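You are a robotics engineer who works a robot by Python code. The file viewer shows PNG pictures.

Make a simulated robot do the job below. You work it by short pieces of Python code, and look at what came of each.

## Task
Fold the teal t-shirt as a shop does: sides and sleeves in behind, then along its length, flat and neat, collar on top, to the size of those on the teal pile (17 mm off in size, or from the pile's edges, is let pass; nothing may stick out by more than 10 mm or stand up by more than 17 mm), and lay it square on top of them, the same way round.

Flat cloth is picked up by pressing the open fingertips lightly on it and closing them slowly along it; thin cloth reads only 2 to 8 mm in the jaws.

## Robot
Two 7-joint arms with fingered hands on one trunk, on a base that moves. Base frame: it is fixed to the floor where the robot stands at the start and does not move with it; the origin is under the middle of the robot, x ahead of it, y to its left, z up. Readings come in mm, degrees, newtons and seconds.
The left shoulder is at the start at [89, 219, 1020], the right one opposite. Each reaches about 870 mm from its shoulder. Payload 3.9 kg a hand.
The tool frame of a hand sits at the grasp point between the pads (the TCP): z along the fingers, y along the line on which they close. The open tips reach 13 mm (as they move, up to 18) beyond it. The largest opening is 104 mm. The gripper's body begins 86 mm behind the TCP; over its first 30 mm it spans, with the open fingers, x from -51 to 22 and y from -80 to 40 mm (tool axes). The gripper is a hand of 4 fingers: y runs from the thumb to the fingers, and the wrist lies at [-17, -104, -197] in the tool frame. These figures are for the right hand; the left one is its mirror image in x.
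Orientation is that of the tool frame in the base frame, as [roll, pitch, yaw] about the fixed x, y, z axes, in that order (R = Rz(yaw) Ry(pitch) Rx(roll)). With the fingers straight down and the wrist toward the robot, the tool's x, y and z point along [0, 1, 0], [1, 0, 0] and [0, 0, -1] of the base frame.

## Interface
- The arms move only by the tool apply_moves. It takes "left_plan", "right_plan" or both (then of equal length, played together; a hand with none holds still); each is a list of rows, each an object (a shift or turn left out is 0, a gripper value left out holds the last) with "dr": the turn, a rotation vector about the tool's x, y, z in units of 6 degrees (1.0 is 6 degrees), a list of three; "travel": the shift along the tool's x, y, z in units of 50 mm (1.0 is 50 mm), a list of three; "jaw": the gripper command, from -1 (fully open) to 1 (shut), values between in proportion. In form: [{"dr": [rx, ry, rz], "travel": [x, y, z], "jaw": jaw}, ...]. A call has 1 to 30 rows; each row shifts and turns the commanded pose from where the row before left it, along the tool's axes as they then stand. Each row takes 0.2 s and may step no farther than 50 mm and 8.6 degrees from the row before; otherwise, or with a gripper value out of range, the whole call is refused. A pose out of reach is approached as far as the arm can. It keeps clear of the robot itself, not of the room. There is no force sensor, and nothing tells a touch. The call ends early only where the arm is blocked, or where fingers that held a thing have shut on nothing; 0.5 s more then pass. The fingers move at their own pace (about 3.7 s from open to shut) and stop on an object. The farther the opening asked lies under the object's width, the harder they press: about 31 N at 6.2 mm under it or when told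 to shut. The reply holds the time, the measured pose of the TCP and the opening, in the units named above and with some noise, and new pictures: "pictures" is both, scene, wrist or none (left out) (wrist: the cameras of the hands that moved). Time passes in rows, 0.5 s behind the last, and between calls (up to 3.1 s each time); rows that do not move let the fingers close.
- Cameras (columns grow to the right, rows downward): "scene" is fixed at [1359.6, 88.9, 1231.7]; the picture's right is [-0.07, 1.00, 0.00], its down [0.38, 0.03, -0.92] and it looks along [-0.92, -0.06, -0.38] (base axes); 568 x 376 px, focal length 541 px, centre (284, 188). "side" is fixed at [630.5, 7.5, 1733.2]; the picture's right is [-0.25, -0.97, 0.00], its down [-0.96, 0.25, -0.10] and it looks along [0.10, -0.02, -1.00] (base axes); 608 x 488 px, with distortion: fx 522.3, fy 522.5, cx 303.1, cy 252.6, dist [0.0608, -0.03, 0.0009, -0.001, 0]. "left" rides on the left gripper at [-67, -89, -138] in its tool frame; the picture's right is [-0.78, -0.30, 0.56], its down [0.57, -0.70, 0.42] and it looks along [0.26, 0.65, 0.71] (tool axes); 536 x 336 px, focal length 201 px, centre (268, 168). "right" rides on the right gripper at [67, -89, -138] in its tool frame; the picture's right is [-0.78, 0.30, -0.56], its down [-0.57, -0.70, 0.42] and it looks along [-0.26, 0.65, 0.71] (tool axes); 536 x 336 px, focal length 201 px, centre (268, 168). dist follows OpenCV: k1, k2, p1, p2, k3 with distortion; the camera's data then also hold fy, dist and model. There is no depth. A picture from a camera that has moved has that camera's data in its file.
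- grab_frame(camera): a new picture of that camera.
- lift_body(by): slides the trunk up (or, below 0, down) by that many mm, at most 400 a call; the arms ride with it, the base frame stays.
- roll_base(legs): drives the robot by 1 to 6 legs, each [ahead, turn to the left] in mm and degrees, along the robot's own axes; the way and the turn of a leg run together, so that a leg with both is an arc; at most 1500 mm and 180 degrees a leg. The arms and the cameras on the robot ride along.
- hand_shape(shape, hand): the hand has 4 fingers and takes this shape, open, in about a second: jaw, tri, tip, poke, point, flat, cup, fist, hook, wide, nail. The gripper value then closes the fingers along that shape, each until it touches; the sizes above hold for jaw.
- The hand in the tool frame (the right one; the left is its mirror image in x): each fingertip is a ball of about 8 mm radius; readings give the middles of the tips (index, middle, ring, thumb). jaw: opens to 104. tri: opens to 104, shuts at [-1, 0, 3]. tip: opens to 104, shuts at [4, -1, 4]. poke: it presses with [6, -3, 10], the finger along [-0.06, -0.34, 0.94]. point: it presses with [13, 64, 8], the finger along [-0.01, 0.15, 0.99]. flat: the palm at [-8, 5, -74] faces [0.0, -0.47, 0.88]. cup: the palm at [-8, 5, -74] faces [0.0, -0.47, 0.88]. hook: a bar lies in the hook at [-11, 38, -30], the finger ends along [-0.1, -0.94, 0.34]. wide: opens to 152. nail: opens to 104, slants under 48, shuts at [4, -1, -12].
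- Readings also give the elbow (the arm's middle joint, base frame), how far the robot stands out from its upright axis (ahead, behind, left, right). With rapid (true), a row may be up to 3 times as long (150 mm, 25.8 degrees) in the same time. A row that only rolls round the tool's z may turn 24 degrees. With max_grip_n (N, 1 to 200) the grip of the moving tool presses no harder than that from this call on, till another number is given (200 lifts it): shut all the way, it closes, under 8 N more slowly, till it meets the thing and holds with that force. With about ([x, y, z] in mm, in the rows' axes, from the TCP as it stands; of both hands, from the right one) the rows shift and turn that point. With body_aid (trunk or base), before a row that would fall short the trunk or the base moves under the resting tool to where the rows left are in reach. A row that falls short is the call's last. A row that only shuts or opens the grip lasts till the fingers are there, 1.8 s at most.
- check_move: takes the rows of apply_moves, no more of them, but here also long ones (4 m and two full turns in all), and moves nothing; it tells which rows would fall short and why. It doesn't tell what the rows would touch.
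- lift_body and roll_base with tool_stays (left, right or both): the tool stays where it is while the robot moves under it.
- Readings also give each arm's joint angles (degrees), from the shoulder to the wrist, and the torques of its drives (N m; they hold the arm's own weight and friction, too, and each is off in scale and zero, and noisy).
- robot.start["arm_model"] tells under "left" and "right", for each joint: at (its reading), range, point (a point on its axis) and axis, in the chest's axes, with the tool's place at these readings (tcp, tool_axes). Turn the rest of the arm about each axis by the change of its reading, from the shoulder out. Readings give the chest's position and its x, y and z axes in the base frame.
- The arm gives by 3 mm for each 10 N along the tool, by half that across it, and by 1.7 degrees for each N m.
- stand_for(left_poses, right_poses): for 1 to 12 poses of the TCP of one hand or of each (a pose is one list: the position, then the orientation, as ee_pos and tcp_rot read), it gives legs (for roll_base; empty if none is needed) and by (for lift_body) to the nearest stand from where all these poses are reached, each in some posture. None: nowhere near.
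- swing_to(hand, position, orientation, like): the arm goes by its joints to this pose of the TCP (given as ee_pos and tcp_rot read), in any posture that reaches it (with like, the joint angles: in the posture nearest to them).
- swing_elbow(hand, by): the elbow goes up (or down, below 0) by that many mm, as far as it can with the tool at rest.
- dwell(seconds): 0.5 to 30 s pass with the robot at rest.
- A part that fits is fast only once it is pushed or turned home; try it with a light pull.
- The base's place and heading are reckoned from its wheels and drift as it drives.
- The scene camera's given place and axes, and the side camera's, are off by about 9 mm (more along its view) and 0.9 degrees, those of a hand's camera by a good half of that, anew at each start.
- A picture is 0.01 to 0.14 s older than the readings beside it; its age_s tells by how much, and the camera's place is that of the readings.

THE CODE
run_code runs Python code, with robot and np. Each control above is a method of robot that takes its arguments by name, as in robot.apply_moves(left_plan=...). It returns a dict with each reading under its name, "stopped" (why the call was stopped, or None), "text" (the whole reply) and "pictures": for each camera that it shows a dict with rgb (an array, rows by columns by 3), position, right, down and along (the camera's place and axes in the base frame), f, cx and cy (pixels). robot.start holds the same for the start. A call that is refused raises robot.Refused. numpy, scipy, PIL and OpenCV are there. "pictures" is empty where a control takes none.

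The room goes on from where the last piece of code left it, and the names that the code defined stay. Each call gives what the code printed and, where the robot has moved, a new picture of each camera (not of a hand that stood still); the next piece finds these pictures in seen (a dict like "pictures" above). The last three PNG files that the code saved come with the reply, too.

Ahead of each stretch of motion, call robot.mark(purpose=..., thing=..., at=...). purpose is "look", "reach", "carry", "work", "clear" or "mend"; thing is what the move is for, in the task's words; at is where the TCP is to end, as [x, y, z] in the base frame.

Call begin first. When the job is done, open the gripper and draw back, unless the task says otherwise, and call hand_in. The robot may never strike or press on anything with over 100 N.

Request:
begin()

```text
The code runs in /workdir/runs/start0.
time: 0.0
left_ee_pos: [557.4, 238.8, 1067.1]
left_tcp_rot: [-180.0, -0.1, 89.6]
left_grip_width: 103.7
left_shape: jaw
left_fingertips: [[-12.3, 58.4, 2.6], [11.2, 60.0, 3.8], [35.4, 59.7, 0.2], [0.3, -59.8, 1.4]]
left_joint angles: [69.8, 77.0, -29.4, 115.2, 79.8, -96.8, 50.1]
left_joint torques: [12.89, 6.46, 7.75, -2.31, -1.09, 0.67, -0.01]
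left_elbow: [246.0, 460.0, 1064.1]
right_ee_pos: [549.6, -249.7, 1146.0]
right_tcp_rot: [179.9, -0.5, 90.0]
right_grip_width: 103.7
right_shape: jaw
right_fingertips: [[12.1, 58.5, 3.0], [-10.7, 60.2, 4.2], [-34.5, 59.3, -0.2], [0.4, -59.9, 0.5]]
right_joint angles: [87.7, 76.1, -34.8, 83.2, -98.5, 102.0, -154.3]
right_joint torques: [11.67, 3.73, 5.67, -1.57, -0.03, -0.64, 0.15]
right_elbow: [254.9, -440.0, 1114.0]
trunk travel left (down, up): [-461.0, 479.0]
robot x, y, heading: [-0.3, 3.3, 0.1]
stands out: [640.0, 240.0, 540.0, 510.0]
chest position: [0.1, 0.0, 1007.7]
chest axes: [[1.0, 0.0, -0.0002], [0.0, 1.0, 0.0], [0.0002, 0.0, 1.0]]
at 0 s; pictures: scene, right, left, side
```

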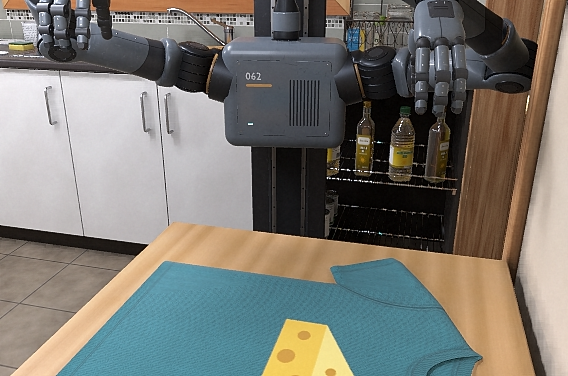

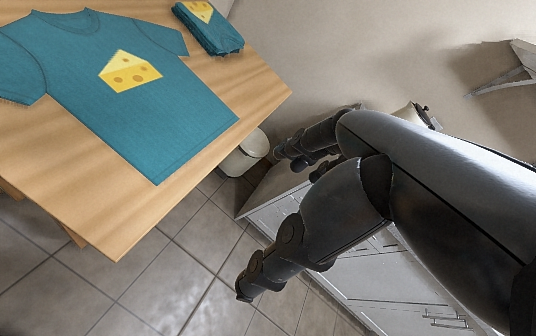

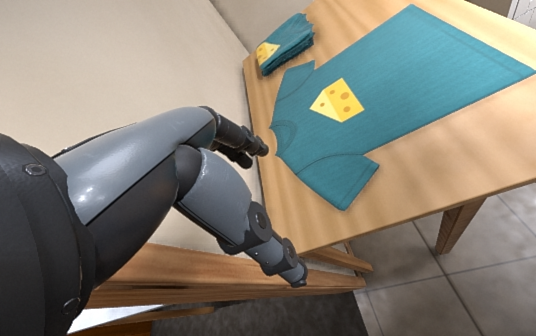

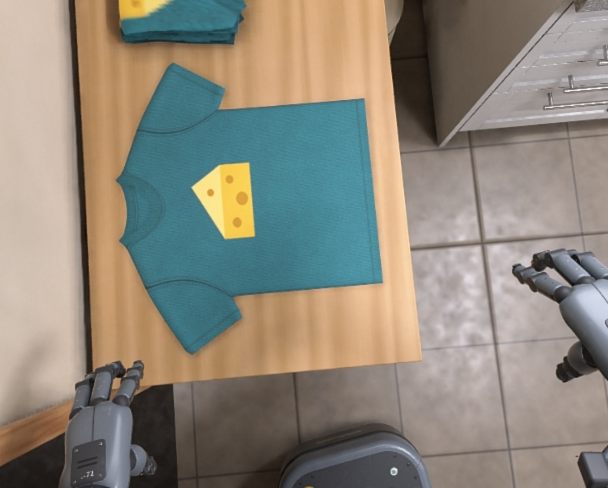

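```python
import json
from PIL import Image
s=robot.start
print(s.keys())
for k,v in s['pictures'].items():
    print(k,{a:(b if a!='rgb' else b.shape) for a,b in v.items()})
print(json.dumps(s['arm_model']))
print(s['text'])
def save(p,name,sc=2,box=None):
    im=Image.fromarray(p['rgb'] if isinstance(p,dict) else p)
    if box: im=im.crop(box)
    im=im.resize((int(im.width*sc),int(im.height*sc)),Image.LANCZOS); im.save(name)
save(s['pictures']['side'],'side.png',2.5)
save(s['pictures']['left'],'left.png',3)
save(s['pictures']['right'],'right.png',3)
print([m for m in dir(robot) if not m.startswith('_')])
```

```text
dict_keys(['stopped', 'text', 'time', 'left_ee_pos', 'left_tcp_rot', 'left_grip_width', 'left_shape', 'left_fingertips', 'left_joint angles', 'left_joint torques', 'left_elbow', 'right_ee_pos', 'right_tcp_rot', 'right_grip_width', 'right_shape', 'right_fingertips', 'right_joint angles', 'right_joint torques', 'right_elbow', 'trunk travel left (down, up)', 'robot x, y, heading', 'stands out', 'chest position', 'chest axes', 'pictures', 'arm_model'])
scene {'position': array([1359.6,   88.9, 1231.7]), 'right': array([-0.0679,  0.9977,  0.    ]), 'down': array([ 0.3811,  0.0259, -0.9242]), 'along': array([-0.922 , -0.0628, -0.382 ]), 'f': 540.8, 'cx': 284.0, 'cy': 188.0, 'age_s': 0.031, 'rgb': (376, 568, 3)}
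right {'position': array([ 459. , -183.3, 1283.6]), 'right': array([ 0.2945, -0.7807,  0.5511]), 'down': array([-0.6998, -0.569 , -0.4319]), 'along': array([ 0.6508, -0.2585, -0.7139]), 'f': 200.8, 'cx': 268.0, 'cy': 168.0, 'age_s': 0.03, 'rgb': (336, 536, 3)}
left {'position': array([ 469.2,  171.8, 1205.5]), 'right': array([-0.3018, -0.7724, -0.5588]), 'down': array([-0.6966,  0.5788, -0.4239]), 'along': array([ 0.6509,  0.2613, -0.7127]), 'f': 200.8, 'cx': 268.0, 'cy': 168.0, 'age_s': 0.029, 'rgb': (336, 536, 3)}
side {'position': array([ 630.5,    7.5, 1733.2]), 'right': array([-0.2488, -0.9686,  0.    ]), 'down': array([-0.9638,  0.2476, -0.0991]), 'along': array([ 0.096 , -0.0247, -0.9951]), 'f': 522.3, 'cx': 303.1, 'cy': 252.6, 'fy': 522.5, 'dist': array([ 0.0608, -0.03  ,  0.0009, -0.001 ,  0.    ]), 'model': 'radial', 'age_s': 0.039, 'rgb': (488, 608, 3)}
{"left": {"at": [69.8, 77.04, -29.36, 115.21, 79.85, -96.83, 50.11], "range": [[-66.0, 170.0], [-23.0, 147.0], [-147.0, 147.0], [2.0, 144.0], [-164.0, 164.0], [-115.0, 115.0], [-172.0, 172.0]], "point": [[69.8, 153.5, 0.1], [89.1, 219.1, 12.9], [130.0, 295.2, 20.7], [246.2, 459.9, 55.9], [314.8, 394.4, 117.5], [452.8, 256.0, 256.4], [485.9, 255.9, 212.5]], "axis": [[0.0001, -0.9553, -0.2955], [0.3451, -0.2773, 0.8967], [-0.4714, -0.8773, -0.09], [0.5382, -0.2053, -0.8174], [-0.4314, 0.7661, -0.4765], [-0.6178, -0.6357, -0.4627], [-0.6014, 0.003, 0.7989]], "slides": [false, false, false, false, false, false, false], "tcp": [557.1, 238.8, 59.8], "tool_axes": [[0.0076, 1.0, 0.002], [1.0, -0.0076, -0.0005], [-0.0005, 0.002, -1.0]]}, "right": {"at": [87.69, 76.08, -34.75, 83.23, -98.53, 101.97, -154.34], "range": [[-66.0, 170.0], [-23.0, 147.0], [-147.0, 147.0], [2.0, 144.0], [-164.0, 164.0], [-115.0, 115.0], [-172.0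, 172.0]], "point": [[69.8, -153.5, 0.1], [90.3, -217.2, 18.9], [135.1, -288.7, 39.2], [255.1, -440.1, 106.6], [331.6, -420.8, 187.6], [444.2, -268.4, 334.5], [477.4, -268.0, 290.7]], "axis": [[-0.0001, -0.9553, 0.2955], [-0.0402, -0.2953, -0.9546], [0.5162, -0.8241, 0.2332], [-0.68, -0.2288, 0.6966], [0.5779, 0.4174, 0.7013], [-0.3455, 0.9036, -0.2532], [0.6035, 0.0073, -0.7973]], "slides": [false, false, false, false, false, false, false], "tcp": [549.1, -249.8, 138.4], "tool_axes": [[-0.0002, 1.0, 0.009], [1.0, 0.0002, 0.0021], [0.0021, 0.009, -1.0]]}}
time: 0.0
left_ee_pos: [557.4, 238.8, 1067.1]
left_tcp_rot: [-180.0, -0.1, 89.6]
left_grip_width: 103.7
left_shape: jaw
left_fingertips: [[-12.3, 58.4, 2.6], [11.2, 60.0, 3.8], [35.4, 59.7, 0.2], [0.3, -59.8, 1.4]]
left_joint angles: [69.8, 77.0, -29.4, 115.2, 79.8, -96.8, 50.1]
left_joint torques: [12.89, 6.46, 7.75, -2.31, -1.09, 0.67, -0.01]
left_elbow: [246.0, 460.0, 1064.1]
right_ee_pos: [549.6, -249.7, 1146.0]
right_tcp_rot: [179.9, -0.5, 90.0]
right_grip_width: 103.7
right_shape: jaw
right_fingertips: [[12.1, 58.5, 3.0], [-10.7, 60.2, 4.2], [-34.5, 59.3, -0.2], [0.4, -59.9, 0.5]]
right_joint angles: [87.7, 76.1, -34.8, 83.2, -98.5, 102.0, -154.3]
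right_joint torques: [11.67, 3.73, 5.67, -1.57, -0.03, -0.64, 0.15]
right_elbow: [254.9, -440.0, 1114.0]
trunk travel left (down, up): [-461.0, 479.0]
robot x, y, heading: [-0.3, 3.3, 0.1]
stands out: [640.0, 240.0, 540.0, 510.0]
chest position: [0.1, 0.0, 1007.7]
chest axes: [[1.0, 0.0, -0.0002], [0.0, 1.0, 0.0], [0.0002, 0.0, 1.0]]
['Refused', 'start']
at 0 s; pictures: side.png, left.png, right.png
```

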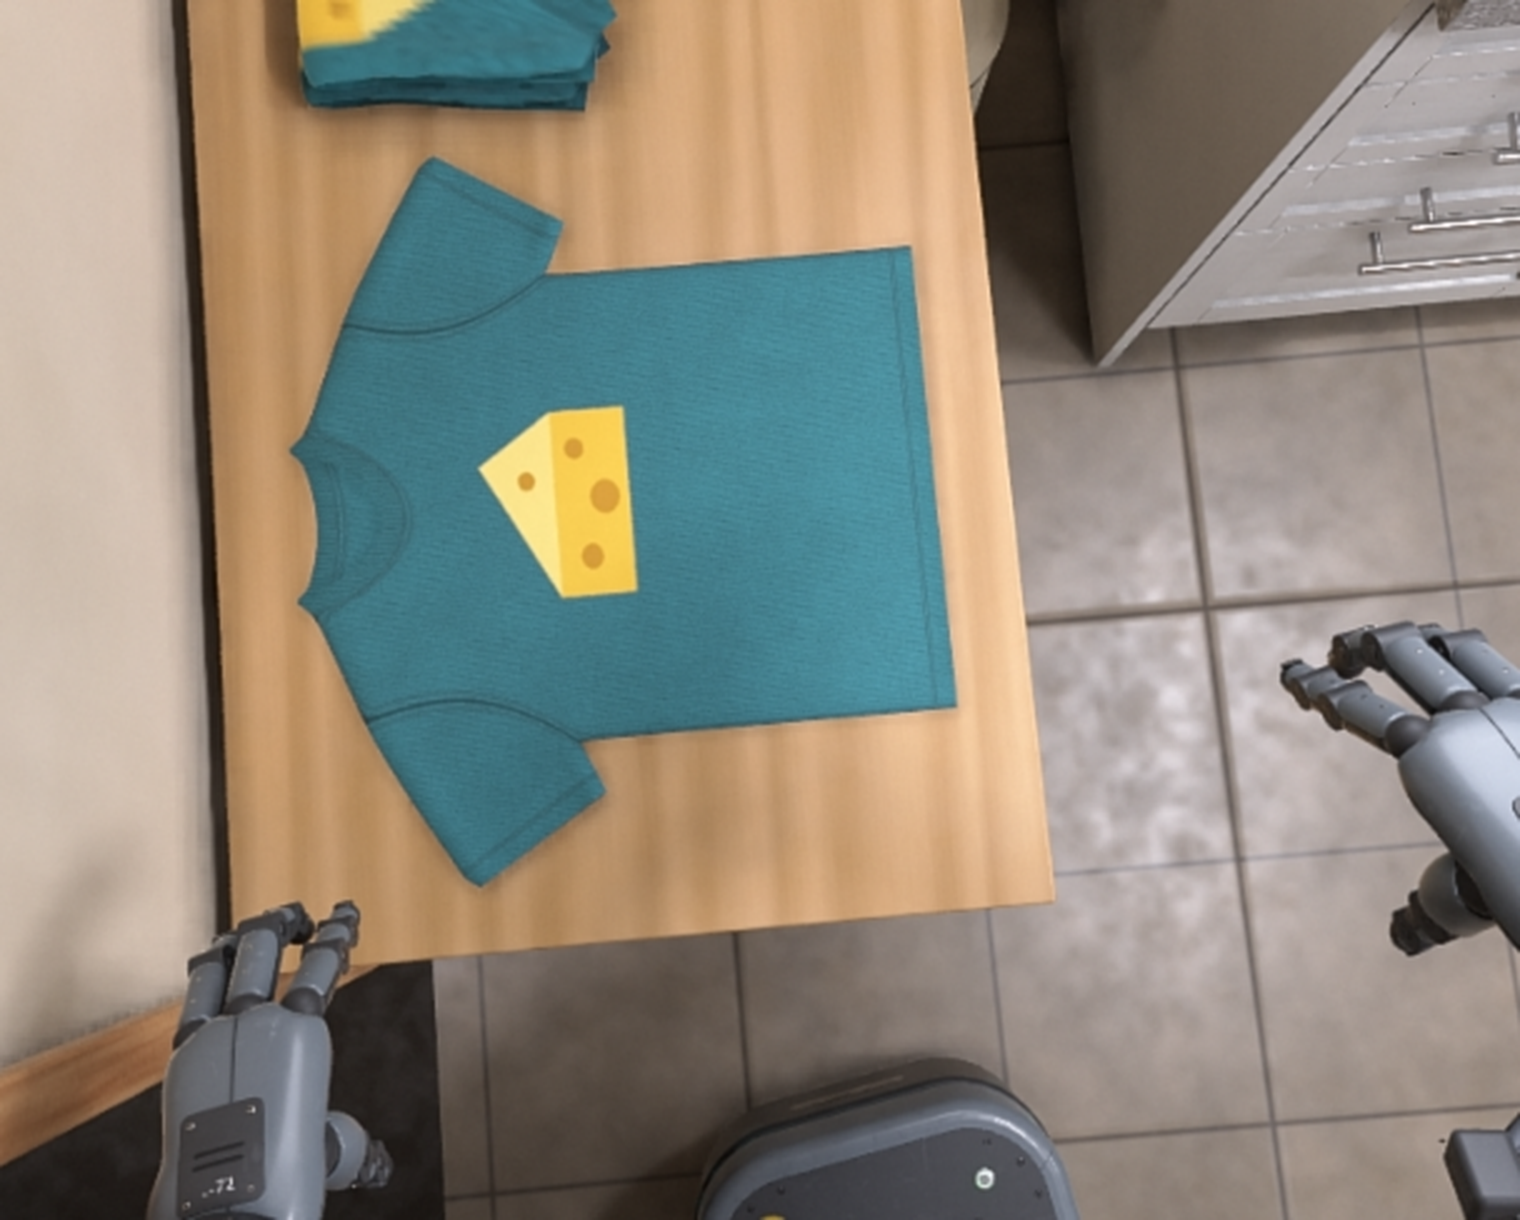

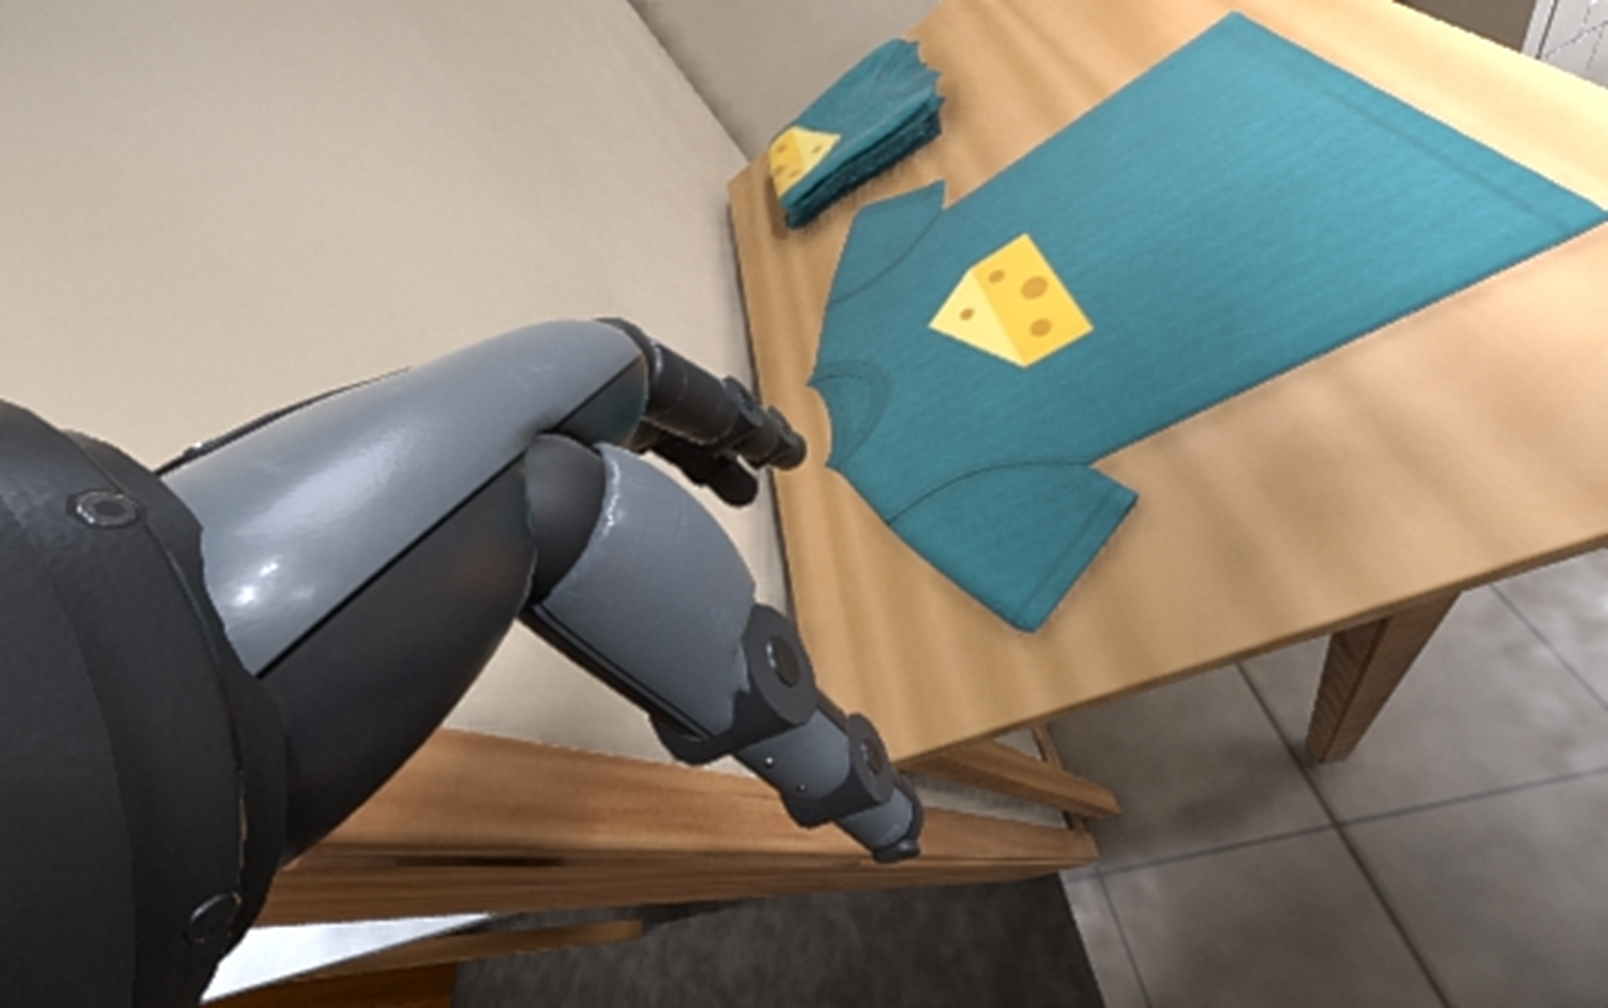

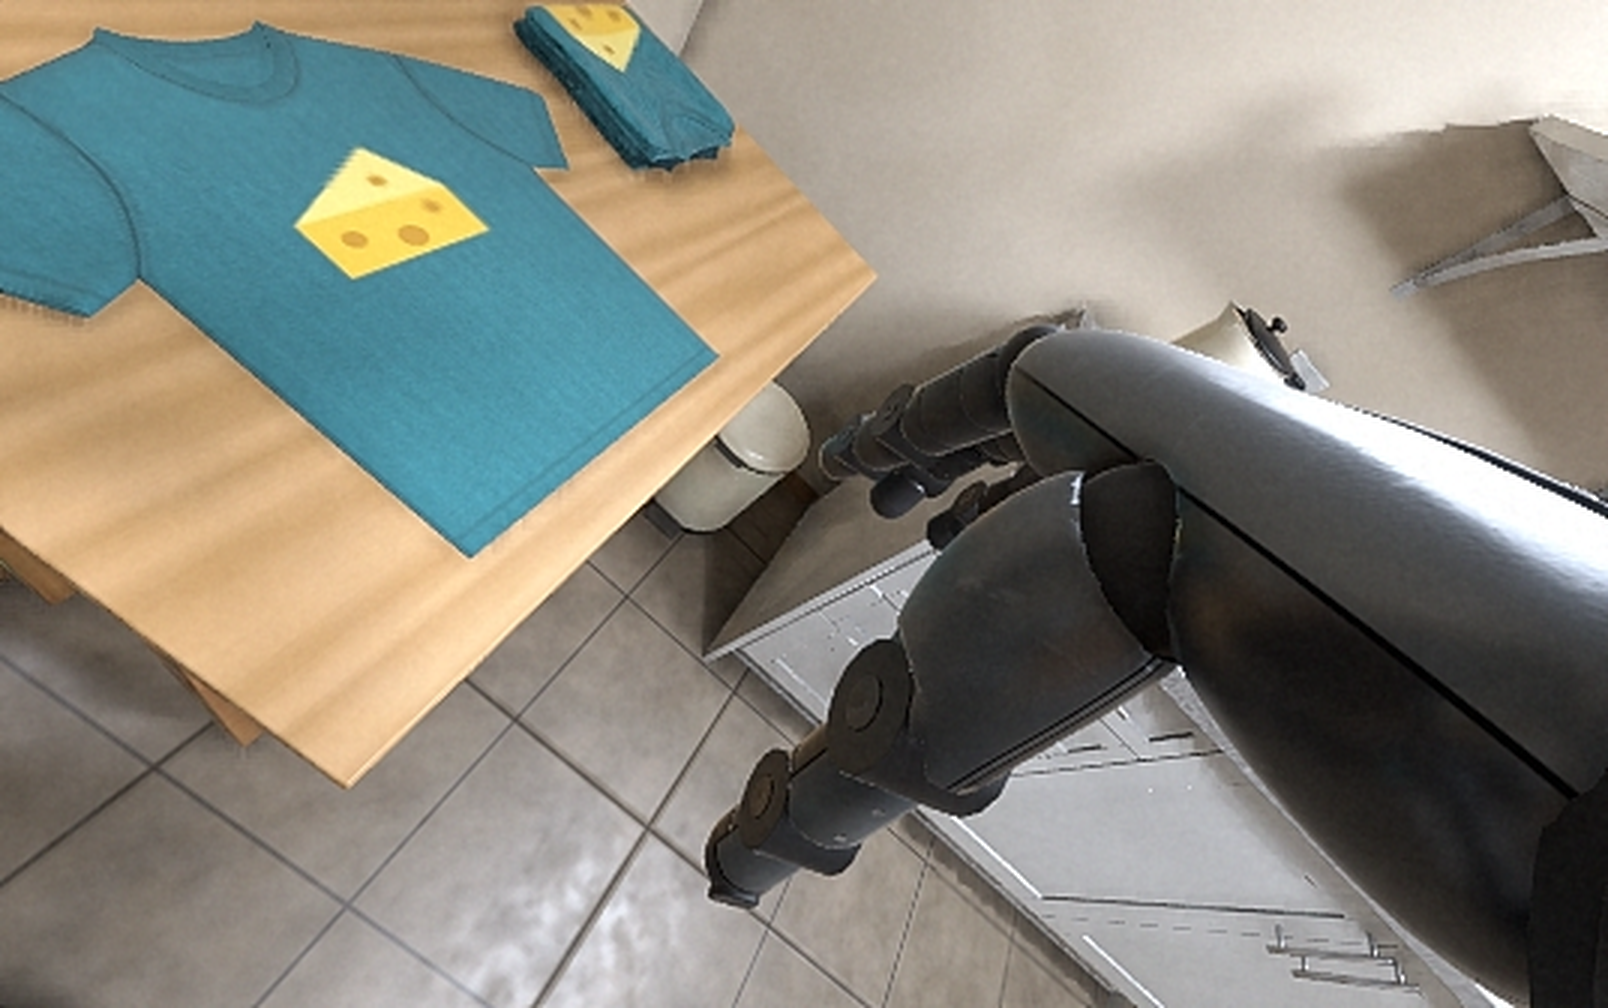

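```python
import cv2
from scipy.spatial.transform import Rotation as Rot
from scipy.optimize import least_squares
np.set_printoptions(precision=1,suppress=True,linewidth=150)
def camR(c): return np.array([c['right'],c['down'],c['along']],float)
def K(c): return np.array([[c['f'],0,c['cx']],[0,c.get('fy',c['f']),c['cy']],[0,0,1.]])
def ray(c,u,v):
    if 'dist' in c and c['dist'] is not None:
        p=cv2.undistortPoints(np.array([[[u,v]]],float),K(c),np.array(c['dist'],float))[0,0]
    else: p=[(u-c['cx'])/c['f'],(v-c['cy'])/c['f']]
    d=camR(c).T@np.array([p[0],p[1],1.]); return d/np.linalg.norm(d)
def onz(c,u,v,z):
    d=ray(c,u,v); o=np.array(c['position']); return o+d*(z-o[2])/d[2]
def proj(c,P):
    P=np.atleast_2d(P).astype(float); q=(P-np.array(c['position']))@camR(c).T
    dist=np.array(c['dist'],float) if 'dist' in c else np.zeros(5)
    return cv2.projectPoints(q,np.zeros(3),np.zeros(3),K(c),dist)[0][:,0]
def tri(obs):
    A=np.zeros((3,3));b=np.zeros(3)
    for c,u,v in obs:
        d=ray(c,u,v);M=np.eye(3)-np.outer(d,d);A+=M;b+=M@np.array(c['position'])
    P=np.linalg.solve(A,b)
    return P,[np.round(proj(c,P)[0]-[u,v],1) for c,u,v in obs]
P0=s['pictures']
S,Lc,Rc,Sc=P0['side'],P0['left'],P0['right'],P0['scene']
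def f(x,sc): return (x[0]/sc-0.5,x[1]/sc-0.5)
pts={
'hem_near':dict(side=(957,707),right=(472,558),left=(1606,213),scene=(164.5,261)),
'hem_far':dict(side=(910,246),right=(719,355),left=(1236,12)),
'pit_near':dict(side=(585,741),right=(140,279),left=(1093,464),scene=(337,283)),
'pit_far':dict(side=(548,274),right=(534,169),left=(945,209)),
'slv_near_low':dict(side=(606,793),right=(90,317),left=(1138,497),scene=(331,266.5)),
'slv_near_top':dict(side=(481,886),left=(1031,632),scene=(395,258)),
'slv_far_low':dict(side=(563,221),right=(568,168),left=(944,181)),
'slv_far_top':dict(side=(433,156),right=(541,94),left=(860,208)),
'neck_near':dict(side=(298,602),right=(97,28),left=(828,465),scene=(483,356)),
'neck_far':dict(side=(289,451),right=(258,21),left=(808,382)),
'ch_tip':dict(side=(478,468),right=(358,148),left=(929,326)),
'ch_nb':dict(side=(637,590),right=(353,278),left=(1093,327),scene=(286,319)),
'ch_fb':dict(side=(623,406),right=(489,230),left=(1026,234)),
'ch_nt':dict(side=(563,597),right=(295,226),left=(1026,367),scene=(327,325)),
'tab_nr':dict(side=(1054,902),right=(347,787),scene=(174,222)),
}
scs=dict(side=2.5,left=3,right=3,scene=1)
for n,o in pts.items():
    P,r=tri([(P0[k],*f(x,scs[k])) for k,x in o.items()]); print(n,P,r)
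save(Sc,'scene.png',3)
```

```text
hem_near [ 644.3 -138.4  820.6] [array([-0.2, -6.2]), array([3.5, 3. ]), array([-4.2,  7.1]), array([ 4. , -6.4])]
hem_far [ 950.3 -186.7  847.6] [array([1.7, 0.9]), array([-0.7,  1.4]), array([-3.1, -0.9])]
pit_near [686.7 121.7 823.9] [array([-2.2, -6.3]), array([7.5, 7.6]), array([-2.4,  4.4]), array([ 2.2, -9.7])]
pit_far [993.4  60.9 852.9] [array([ 2.3, -0.5]), array([-1.3,  1.3]), array([-2.1, -0.9])]
slv_near_low [648.  114.5 826.2] [array([-1.5, -6.3]), array([7.3, 6.7]), array([-1.6,  4.5]), array([ 2.9, -8.4])]
slv_near_top [609.5 210.7 814.4] [array([ 0.3, -7.7]), array([2. , 5.7]), array([ 0.1, -3.5])]
slv_far_low [1025.7   42.9  855.8] [array([ 1.7, -0. ]), array([-0.9,  1.4]), array([-2., -1.])]
slv_far_top [1090.2  116.6  858.7] [array([2.9, 0.1]), array([-0.9,  1.9]), array([-2.7, -0.9])]
neck_near [832.4 287.2 826.7] [array([-0.5, -8.1]), array([ 7.7, 10.4]), array([-2.6,  3.9]), array([  2.5, -13.9])]
neck_far [912.4 255.3 861.7] [array([ 4. , -0.8]), array([-1.1,  1.6]), array([-3. , -0.3])]
ch_tip [871.4 139.7 856.8] [array([ 1.9, -0.3]), array([-0.9,  1. ]), array([-1.9, -0.5])]
ch_nb [780.5  57.8 826.2] [array([-0.3, -7. ]), array([4.2, 6. ]), array([-2.5,  4.2]), array([  5. , -10.5])]
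ch_fb [890.   35.5 853. ] [array([ 1.1, -0. ]), array([-0.8,  1.1]), array([-1.6, -0.8])]
ch_nt [788.6 109.5 826.2] [array([-0.6, -7. ]), array([4.7, 7. ]), array([-2.3,  3.7]), array([  4.6, -11.1])]
tab_nr [ 491.9 -165.5  803.8] [array([-2.2, -2.8]), array([2.7, 3.5]), array([ 2.9, -1.4])]
at 0 s; pictures: scene.png
```

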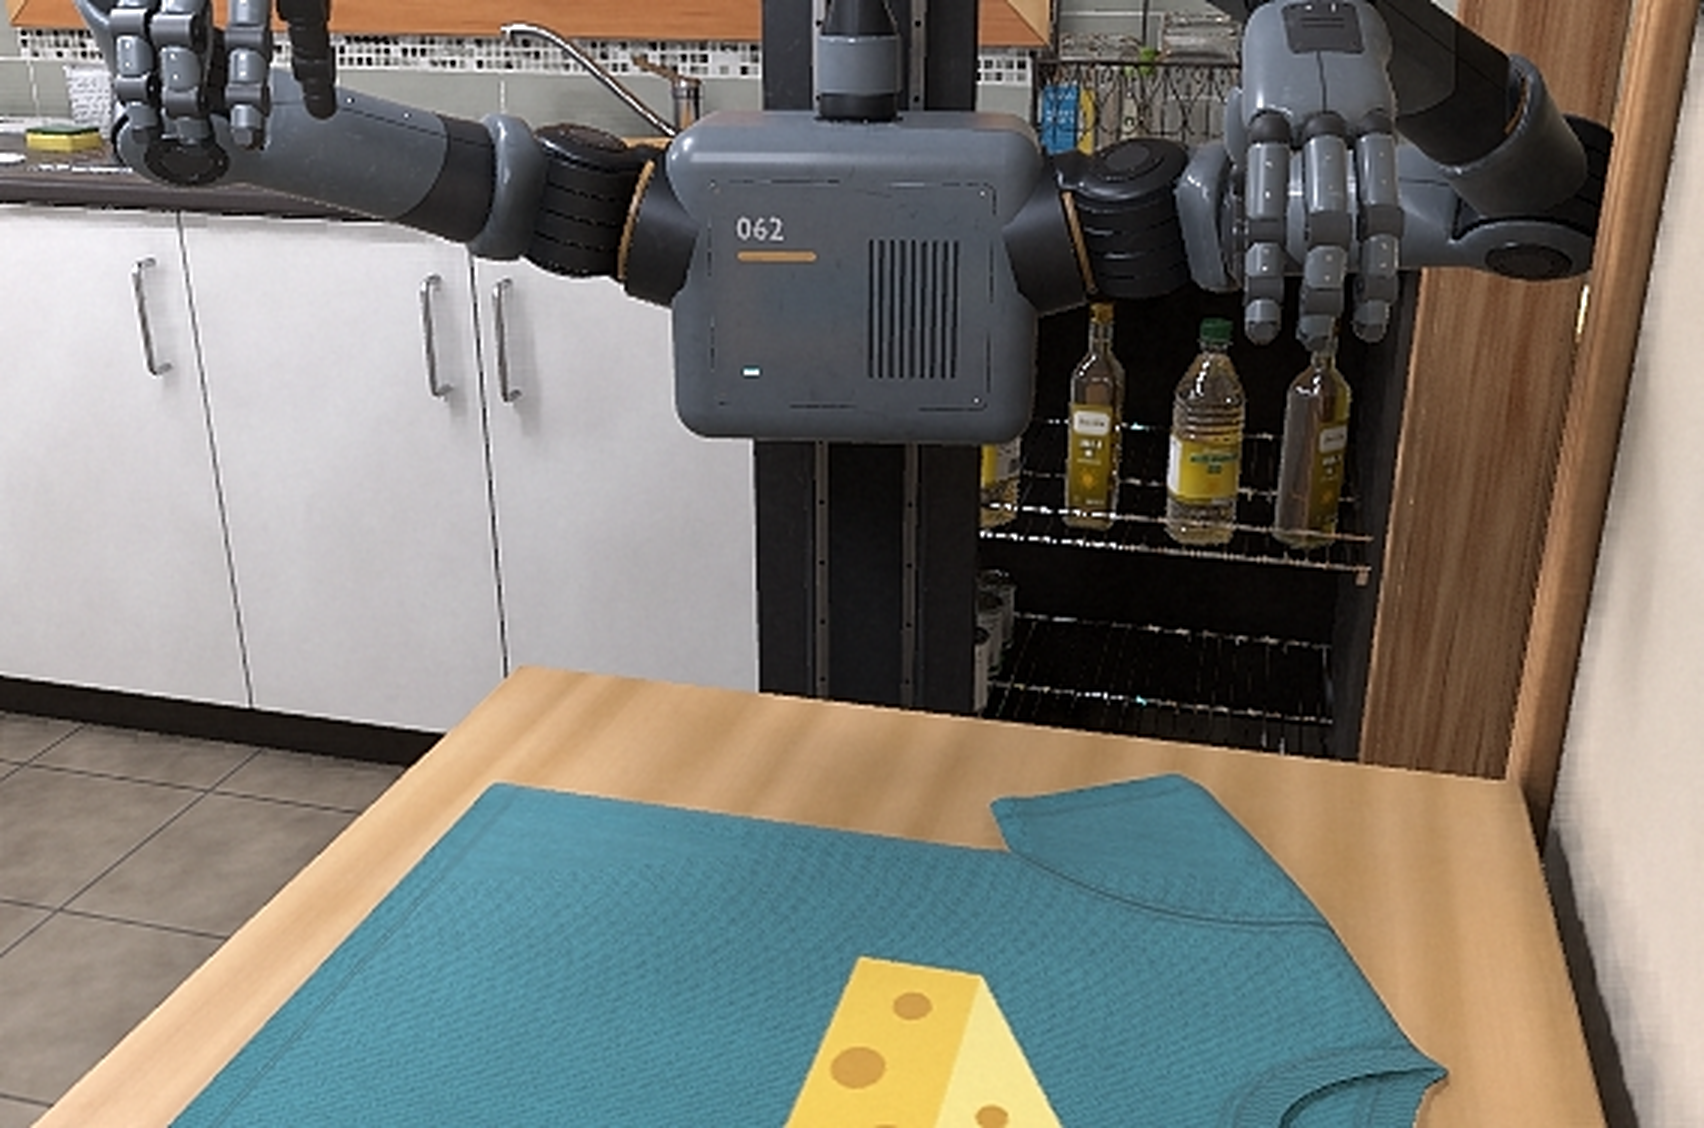

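```python
from PIL import ImageDraw
def pose(r,h):
    return np.array(r[h+'_ee_pos'],float),Rot.from_euler('xyz',r[h+'_tcp_rot'],degrees=True).as_matrix()
def tips(r,h):
    p,R=pose(r,h); return p+np.array(r[h+'_fingertips'])@R.T
def crop(c,box,sc,marks=[],name='a.png',grid=10):
    im=Image.fromarray(c['rgb']).crop(box); im=im.resize((int(im.width*sc),int(im.height*sc)),Image.BICUBIC)
    d=ImageDraw.Draw(im)
    if grid:
        for u in range((box[0]//grid+1)*grid,box[2],grid):
            x=(u+.5-box[0])*sc; d.line([x,0,x,6],fill='yellow'); d.text((x+2,6),str(u),fill='yellow')
        for v in range((box[1]//grid+1)*grid,box[3],grid):
            y=(v+.5-box[1])*sc; d.line([0,y,6,y],fill='yellow'); d.text((8,y-4),str(v),fill='yellow')
    for u,v in marks:
        x=(u+.5-box[0])*sc;y=(v+.5-box[1])*sc; d.ellipse([x-3,y-3,x+3,y+3],outline='red')
    if name: im.save(name)
    return im
def montage(ims,name,cols=2):
    w=max(i.width for i in ims);h=max(i.height for i in ims)
    M=Image.new('RGB',(w*cols,h*((len(ims)+cols-1)//cols)))
    for k,i in enumerate(ims): M.paste(i,((k%cols)*w,(k//cols)*h))
    M.save(name)
T=np.vstack([tips(s,'left'),tips(s,'right')])
print(T);print(proj(Sc,T));print(proj(S,T))
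montage([crop(Sc,(390,50,490,130),7,proj(Sc,T),None),crop(Sc,(20,0,120,80),7,proj(Sc,T),None),crop(S,(60,340,170,488),6,proj(S,T),None),crop(S,(500,240,608,390),6,proj(S,T),None)],'a.png')
montage([crop(Lc,(200,110,330,300),5,proj(Lc,T),None),crop(Rc,(220,110,350,310),5,proj(Rc,T),None)],'b.png')
```

```text
[[ 615.7  226.1 1064.5]
 [ 617.5  249.6 1063.3]
 [ 617.3  273.8 1067. ]
 [ 497.6  239.5 1065.7]
 [ 608.1 -237.6 1143.2]
 [ 609.8 -260.4 1141.8]
 [ 608.9 -284.2 1146. ]
 [ 489.7 -249.3 1145.4]]
[[420.7  96.5]
 [438.3  97.9]
 [456.6  95.5]
 [417.   78.9]
 [ 85.2  33.8]
 [ 68.8  34.8]
 [ 51.8  31.5]
 [108.2  23.5]]
[[136.6 360.4]
 [117.9 363.9]
 [ 97.5 369.4]
 [145.7 459.2]
 [519.6 270. ]
 [538.4 263.6]
 [561.1 258.8]
 [563.2 372.4]]
at 0 s; pictures: a.png, b.png
```

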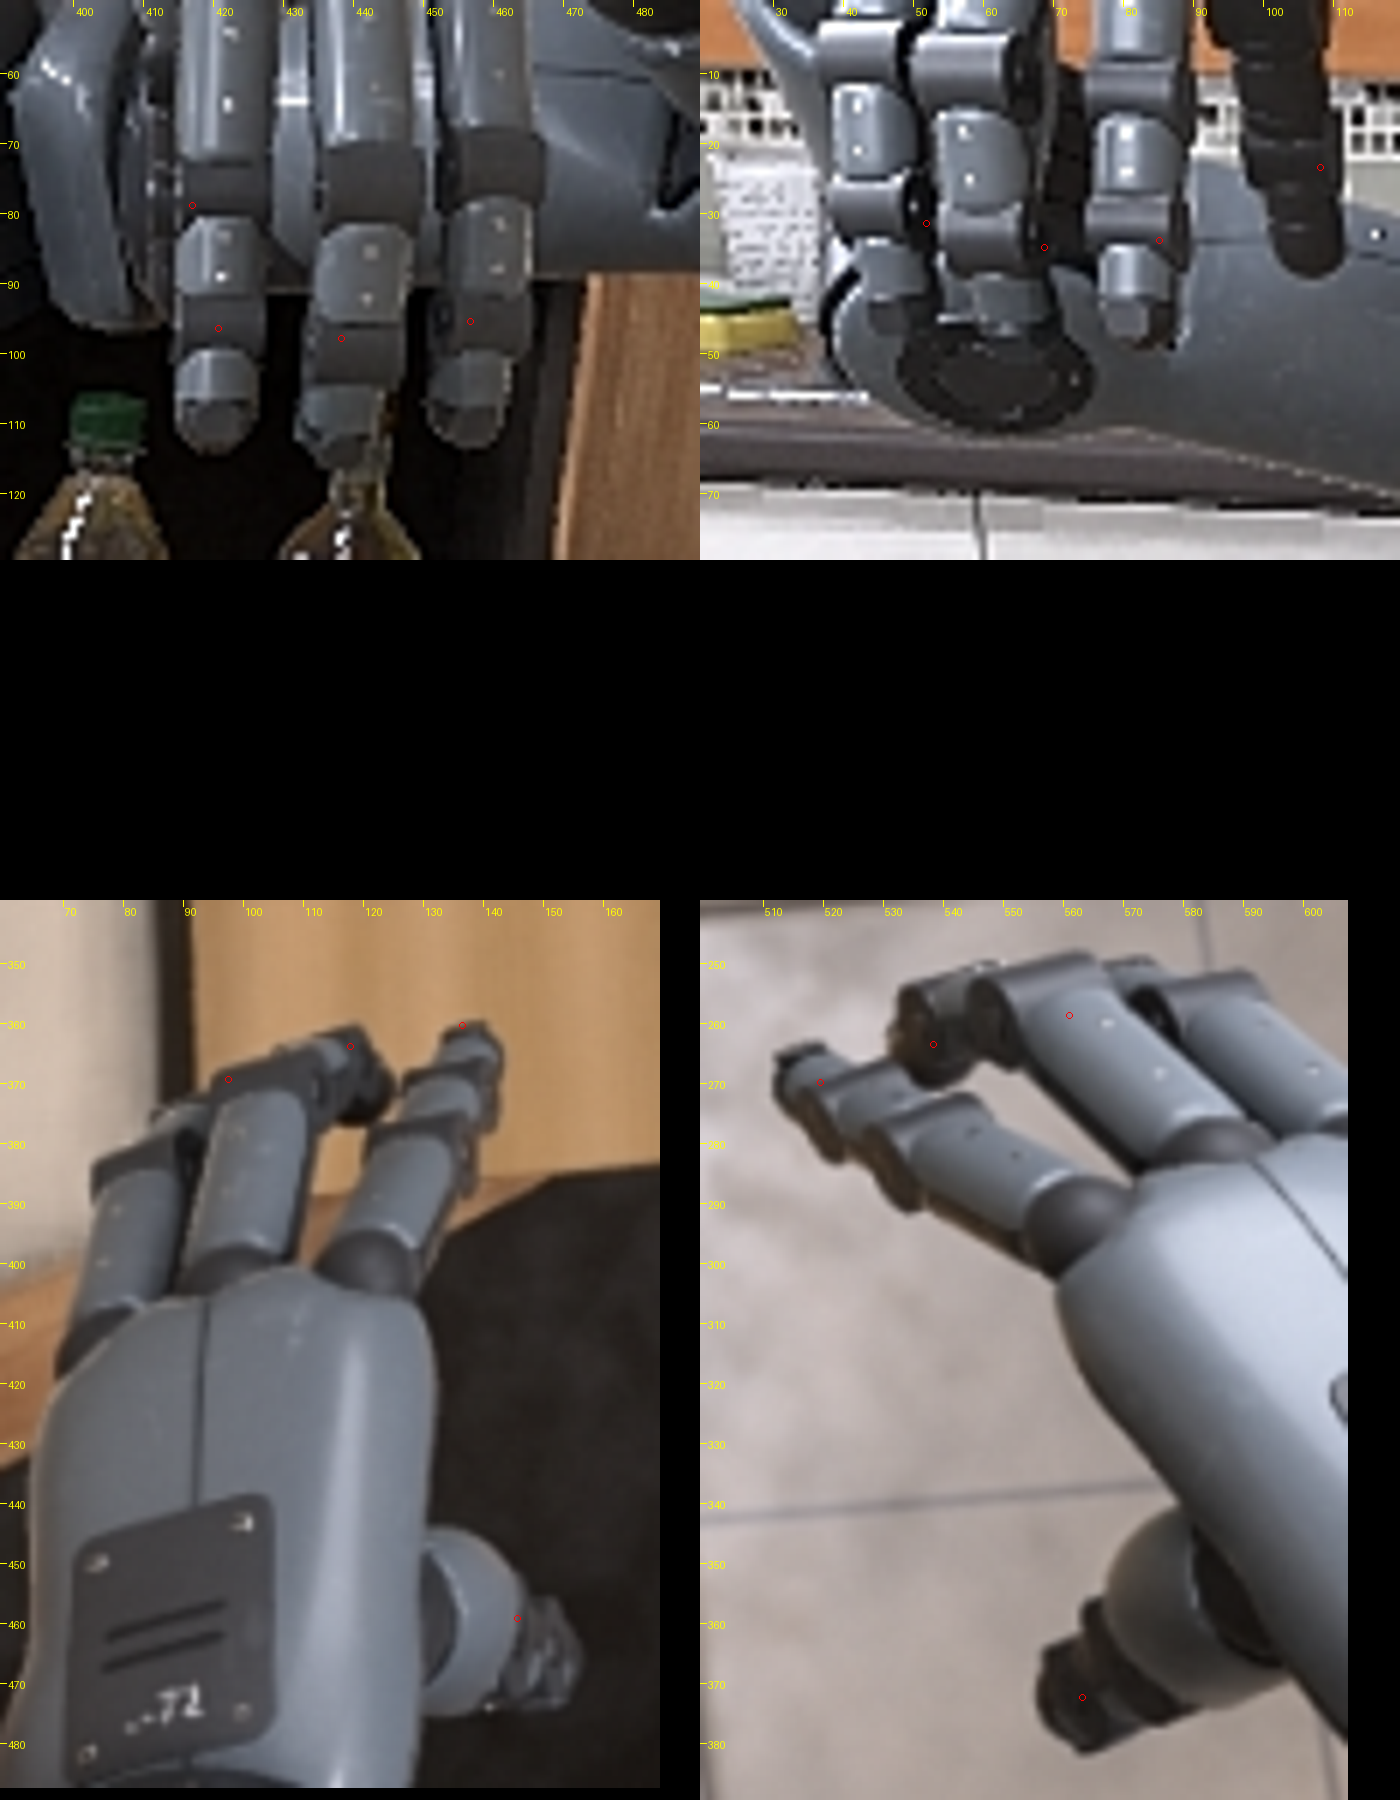

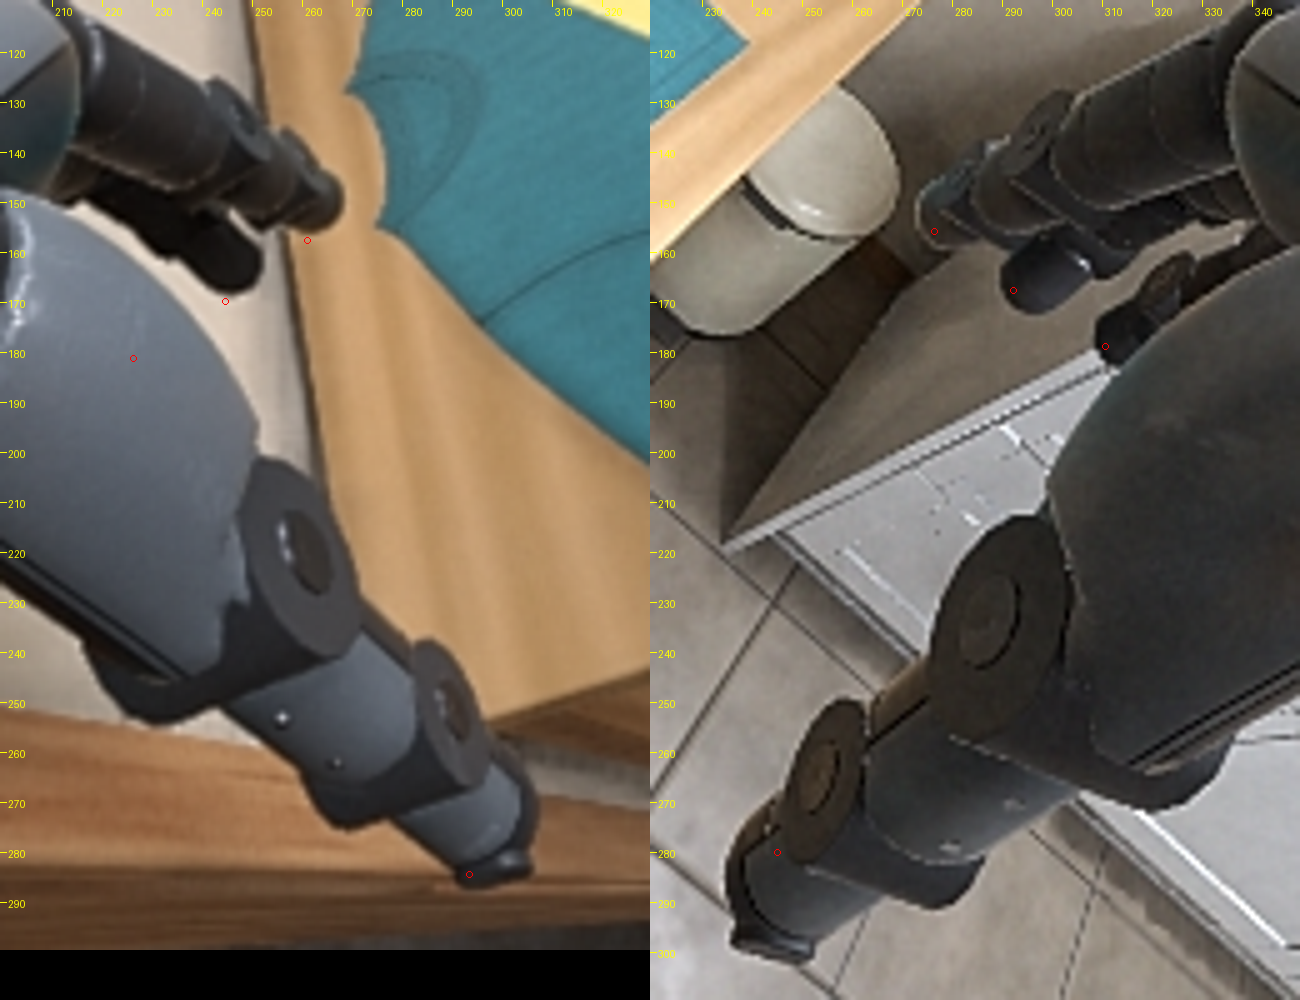

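```python
def adj(c,x):
    d=dict(c); R=camR(c); U,_,Vt=np.linalg.svd(R); R=U@Vt
    d['position']=np.array(c['position'])+R.T@x[:3]
    R2=Rot.from_rotvec(np.radians(x[3:6])).as_matrix()@R
    d['right'],d['down'],d['along']=R2; return d
sc3=dict(hem_near=(492,783),pit_near=(1008,851),slv_near_low=(990,802),slv_near_top=(1182,773),neck_near=(1447,1073),ch_nb=(860,956),ch_nt=(981,975),tab_nr=(520,665))
for k,v in sc3.items(): pts[k]['scene']=v
pts['h1']=dict(side=(592,556),left=(1041,327),right=(354,239),scene=(912,1006))
pts['h2']=dict(side=(605,495),left=(1034,287),right=(414,235),scene=(857,1068))
pts['h3']=dict(side=(573,448),left=(996,276),right=(431,206))
pts['h4']=dict(side=(526,481),left=(966,314),right=(377,180))
scs['scene']=3
TL,TR=tips(s,'left'),tips(s,'right')
known=[('scene',0,TL[0],(420.5,107.5)),('scene',0,TL[1],(438,109.5)),('scene',0,TL[2],(456.3,106.7)),
('scene',1,TR[0],(82.5,43.3)),('scene',1,TR[3],(106,33.3)),('scene',1,TR[2],(48.5,41.5)),
('side',0,TL[0],(138.5,365.5)),('side',0,TL[1],(119.5,370.5)),('side',0,TL[3],(150,465)),('side',1,TR[0],(517.5,269.5)),('side',1,TR[1],(537,263.5)),('side',1,TR[3],(562,372)),
('left',0,TL[0],(262,150)),('left',0,TL[1],(245.5,162)),('right',1,TR[0],(279,152.5)),('right',1,TR[1],(296,166)),('right',1,TR[2],(314,177))]
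names=list(pts); cams=['side','scene','left','right']
def unpack(x):
    C={k:adj(P0[k],x[6*i:6*i+6]) for i,k in enumerate(cams)}
    return C,x[24:30].reshape(2,3),x[30],x[31:].reshape(-1,3)
def res(x):
    C,ho,z,Q=unpack(x); r=[]
    for i,k in enumerate(cams):
        sp,sr=(7,.7) if i<2 else (4.5,.5)
        r+=list((x[6*i:6*i+3]-(0 if i<2 else camR(P0[k])@ho[i-2]))/sp)+list(x[6*i+3:6*i+6]/sr)
    r+=list(ho.ravel()/2.5)
    for n,q in zip(names,Q):
        for k,uv in pts[n].items(): r+=list((proj(C[k],q)[0]-f(uv,scs[k]))/.6)
        r.append((q[2]-z+(5 if n.startswith('tab') else 0))/(3 if n[:3] in('slv','tab','nec','hem','pit') else .7))
    for k,h,q,uv in known: r+=list((proj(C[k],q+ho[h])[0]-uv)/1.5)
    return np.array(r)
x0=np.r_[np.zeros(30),840,np.concatenate([onz(S,*f(pts[n]['side'],2.5),840) for n in names])]
o=least_squares(res,x0,loss='soft_l1')
C,ho,z,Q=unpack(o.x)
cov=np.linalg.inv(o.jac.T@o.jac)
print(o.cost,np.round(o.x[:24].reshape(4,6),2).tolist(),ho,z,np.sqrt(cov[30,30]))
for n,q in zip(names,Q): print(n,q,[np.round(proj(C[k],q)[0]-f(uv,scs[k]),1) for k,uv in pts[n].items()])
CAL={k:o.x[6*i:6*i+6].copy() for i,k in enumerate(cams)}
```

```text
27.184735295201094 [[-2.36, -1.23, -3.89, -0.36, -0.25, -0.92], [3.91, -5.32, 8.37, -0.8, 0.03, 0.42], [0.09, 6.61, -4.88, 0.39, 0.32, 0.12], [-4.49, 0.02, 7.08, 0.98, -0.52, 0.47]] [[ 0.4 -0.1  0.5]
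 [ 0.3 -0.5 -1.3]] 827.8594613098041 2.858501587950547
hem_near [ 639.9 -138.5  826.3] [array([ 0.1, -1.3]), array([ 0.6, -0.3]), array([0.4, 0.7]), array([ 0.7, -0.2])]
hem_far [ 965.1 -197.4  826.5] [array([0. , 0.4]), array([0.4, 0.5]), array([-1.6, -0.4])]
pit_near [683.5 119.9 826.3] [array([-1.1,  0.2]), array([0.2, 0.6]), array([-0.7, -0. ]), array([-0.4, -0.3])]
pit_far [1014.3   58.8  826. ] [array([ 0.1, -0.1]), array([-0.3, -0.2]), array([ 0.1, -0.1])]
slv_near_low [645.1 112.3 829.1] [array([ 0.2, -0.1]), array([-0.6, -0.1]), array([ 0.2, -0.5]), array([0.1, 0.4])]
slv_near_top [606.7 210.7 829.1] [array([-0.3,  0.2]), array([ 0.6, -0.4]), array([0.2, 0.2])]
slv_far_low [1048.4   39.6  828.4] [array([-0.5,  0.1]), array([0.3, 0.2]), array([ 0.4, -0.1])]
slv_far_top [1118.6  116.8  828.7] [array([-0.2,  0.1]), array([0.2, 0.2]), array([-0. , -0.1])]
neck_near [830.2 285.1 826.4] [array([ 0.3, -0.1]), array([0.1, 0.1]), array([-0.7,  0.3]), array([ 0.1, -0.1])]
neck_far [936.4 265.  827.5] [array([ 0.8, -0.5]), array([-0.4, -0.2]), array([-0.3,  0.5])]
ch_tip [889.6 141.9 827.8] [array([ 0.2, -0. ]), array([-0. , -0.3]), array([0.1, 0.1])]
ch_nb [776.   56.3 828.1] [array([-0.1, -0.1]), array([-0.1,  0.2]), array([-0.2,  0.5]), array([-0.3,  0.1])]
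ch_fb [905.9  32.4 827.8] [array([-0.2,  0.2]), array([ 0.3, -0.1]), array([ 0.1, -0.2])]
ch_nt [784.8 107.5 827.9] [array([-0.,  0.]), array([-0.2,  0.3]), array([-0.3, -0.2]), array([-0.1,  0. ])]
tab_nr [ 491.8 -165.2  821.6] [array([0.2, 0. ]), array([-0.2, -0.2]), array([-0.2, -0. ])]
h1 [807.6  80.  827.9] [array([ 0.3, -0.1]), array([-0.2,  0.2]), array([0.2, 0.1]), array([ 0.2, -0.1])]
h2 [847.4  60.6 827.9] [array([ 0.1, -0. ]), array([0.1, 0. ]), array([0.1, 0.1]), array([0.2, 0. ])]
h3 [886.   74.  827.9] [array([-0., -0.]), array([0.1, 0.2]), array([ 0.1, -0.1])]
h4 [871.9 112.  827.9] [array([-0.1, -0.1]), array([ 0.2, -0. ]), array([-0.1,  0. ])]
at 0 s; pictures: none, as the robot has not moved
```

```python
def cal(c,k): return adj(c,CAL[k])
a=onz(C['side'],*f((1054,902),2.5),823); b=onz(C['side'],*f((961,0),2.5),823)
print(a,b,np.degrees(np.arctan2(*(b-a)[[1,0]])))
c_=onz(C['side'],*f((233,905),2.5),823); d_=onz(C['side'],*f((188,0),2.5),823); print(c_,d_,np.degrees(np.arctan2(*(d_-c_)[[1,0]])))
e_=onz(C['side'],*f((380,963),2.5),823); print(np.degrees(np.arctan2(*(e_-a)[[1,0]])))
print('far right corner',onz(C['right'],*f((877,274),3),823),'far left',onz(C['left'],*f((728,186),3),823))
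print('cabinet corner',onz(C['side'],*f((1100,366),2.5),0),onz(C['right'],*f((706,660),3),0), tri([(C['side'],*f((1100,366),2.5)),(C['right'],*f((706,660),3))]))
def ortho(c,z,xr,yr,sc=1.5,name='o.png',O=np.zeros(2),th=0,grid=50,marks=[]):
    # up = frame x, left = frame y
    xs=np.arange(xr[1],xr[0],-1/sc); ys=np.arange(yr[1],yr[0],-1/sc)
    X,Y=np.meshgrid(xs,ys,indexing='ij'); ct,st=np.cos(np.radians(th)),np.sin(np.radians(th))
    P=np.stack([O[0]+ct*X-st*Y,O[1]+st*X+ct*Y,np.full_like(X,z)],-1).reshape(-1,3)
    q=(P-np.array(c['position']))@camR(c).T; ok=q[:,2]>10; q[~ok,2]=10
    xn,yn=q[:,0]/q[:,2],q[:,1]/q[:,2]
    if 'dist' in c:
        k1,k2,p1,p2,k3=c['dist']; r2=np.minimum(xn*xn+yn*yn,1.5); g=1+k1*r2+k2*r2*r2
        xn,yn=xn*g+2*p1*xn*yn+p2*(r2+2*xn*xn),yn*g+p1*(r2+2*yn*yn)+2*p2*xn*yn
    u=(xn*c['f']+c['cx']); v=(yn*c.get('fy',c['f'])+c['cy']); u[~ok]=-100
    I=cv2.remap(c['rgb'],u.reshape(X.shape).astype('f4'),v.reshape(X.shape).astype('f4'),cv2.INTER_CUBIC)
    im=Image.fromarray(I); d=ImageDraw.Draw(im,'RGBA')
    if grid:
        for x in np.arange(np.ceil(xr[0]/grid)*grid,xr[1],grid):
            yy=(xr[1]-x)*sc; d.line([0,yy,im.width,yy],fill=(255,255,255,70)); d.text((2,yy),str(int(x)),fill='red')
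        for y in np.arange(np.ceil(yr[0]/grid)*grid,yr[1],grid):
            xx=(yr[1]-y)*sc; d.line([xx,0,xx,im.height],fill=(255,255,255,70)); d.text((xx+2,2),str(int(y)),fill='red')
    for m in marks:
        xx=(yr[1]-m[1])*sc; yy=(xr[1]-m[0])*sc; d.ellipse([xx-3,yy-3,xx+3,yy+3],outline='red')
    if name: im.save(name)
    return im
ortho(C['side'],826,(400,1450),(-400,500),1.3,'a.png')
ortho(C['right'],826,(400,1550),(-400,500),1.3,'b.png')
ortho(C['left'],826,(400,1550),(-400,500),1.3,'c.png')
```

```text
[ 492.2 -164.6  823. ] [1135.2 -285.   823. ] -10.6036205837442
[639.9 375.5 823. ] [1279.8  258.6  823. ] -10.350275376044264
79.61173200752636
far right corner [1339.6 -318.2  823. ] far left [1432.7  232.8  823. ]
cabinet corner [1037.5 -588.1    0. ] [1035.5 -591.3    0. ] (array([1040.5, -593.7,  -11.9]), [array([ 0.4, -0.2]), array([-0.2, -0.1])])
at 0 s; pictures: a.png, b.png, c.png
```

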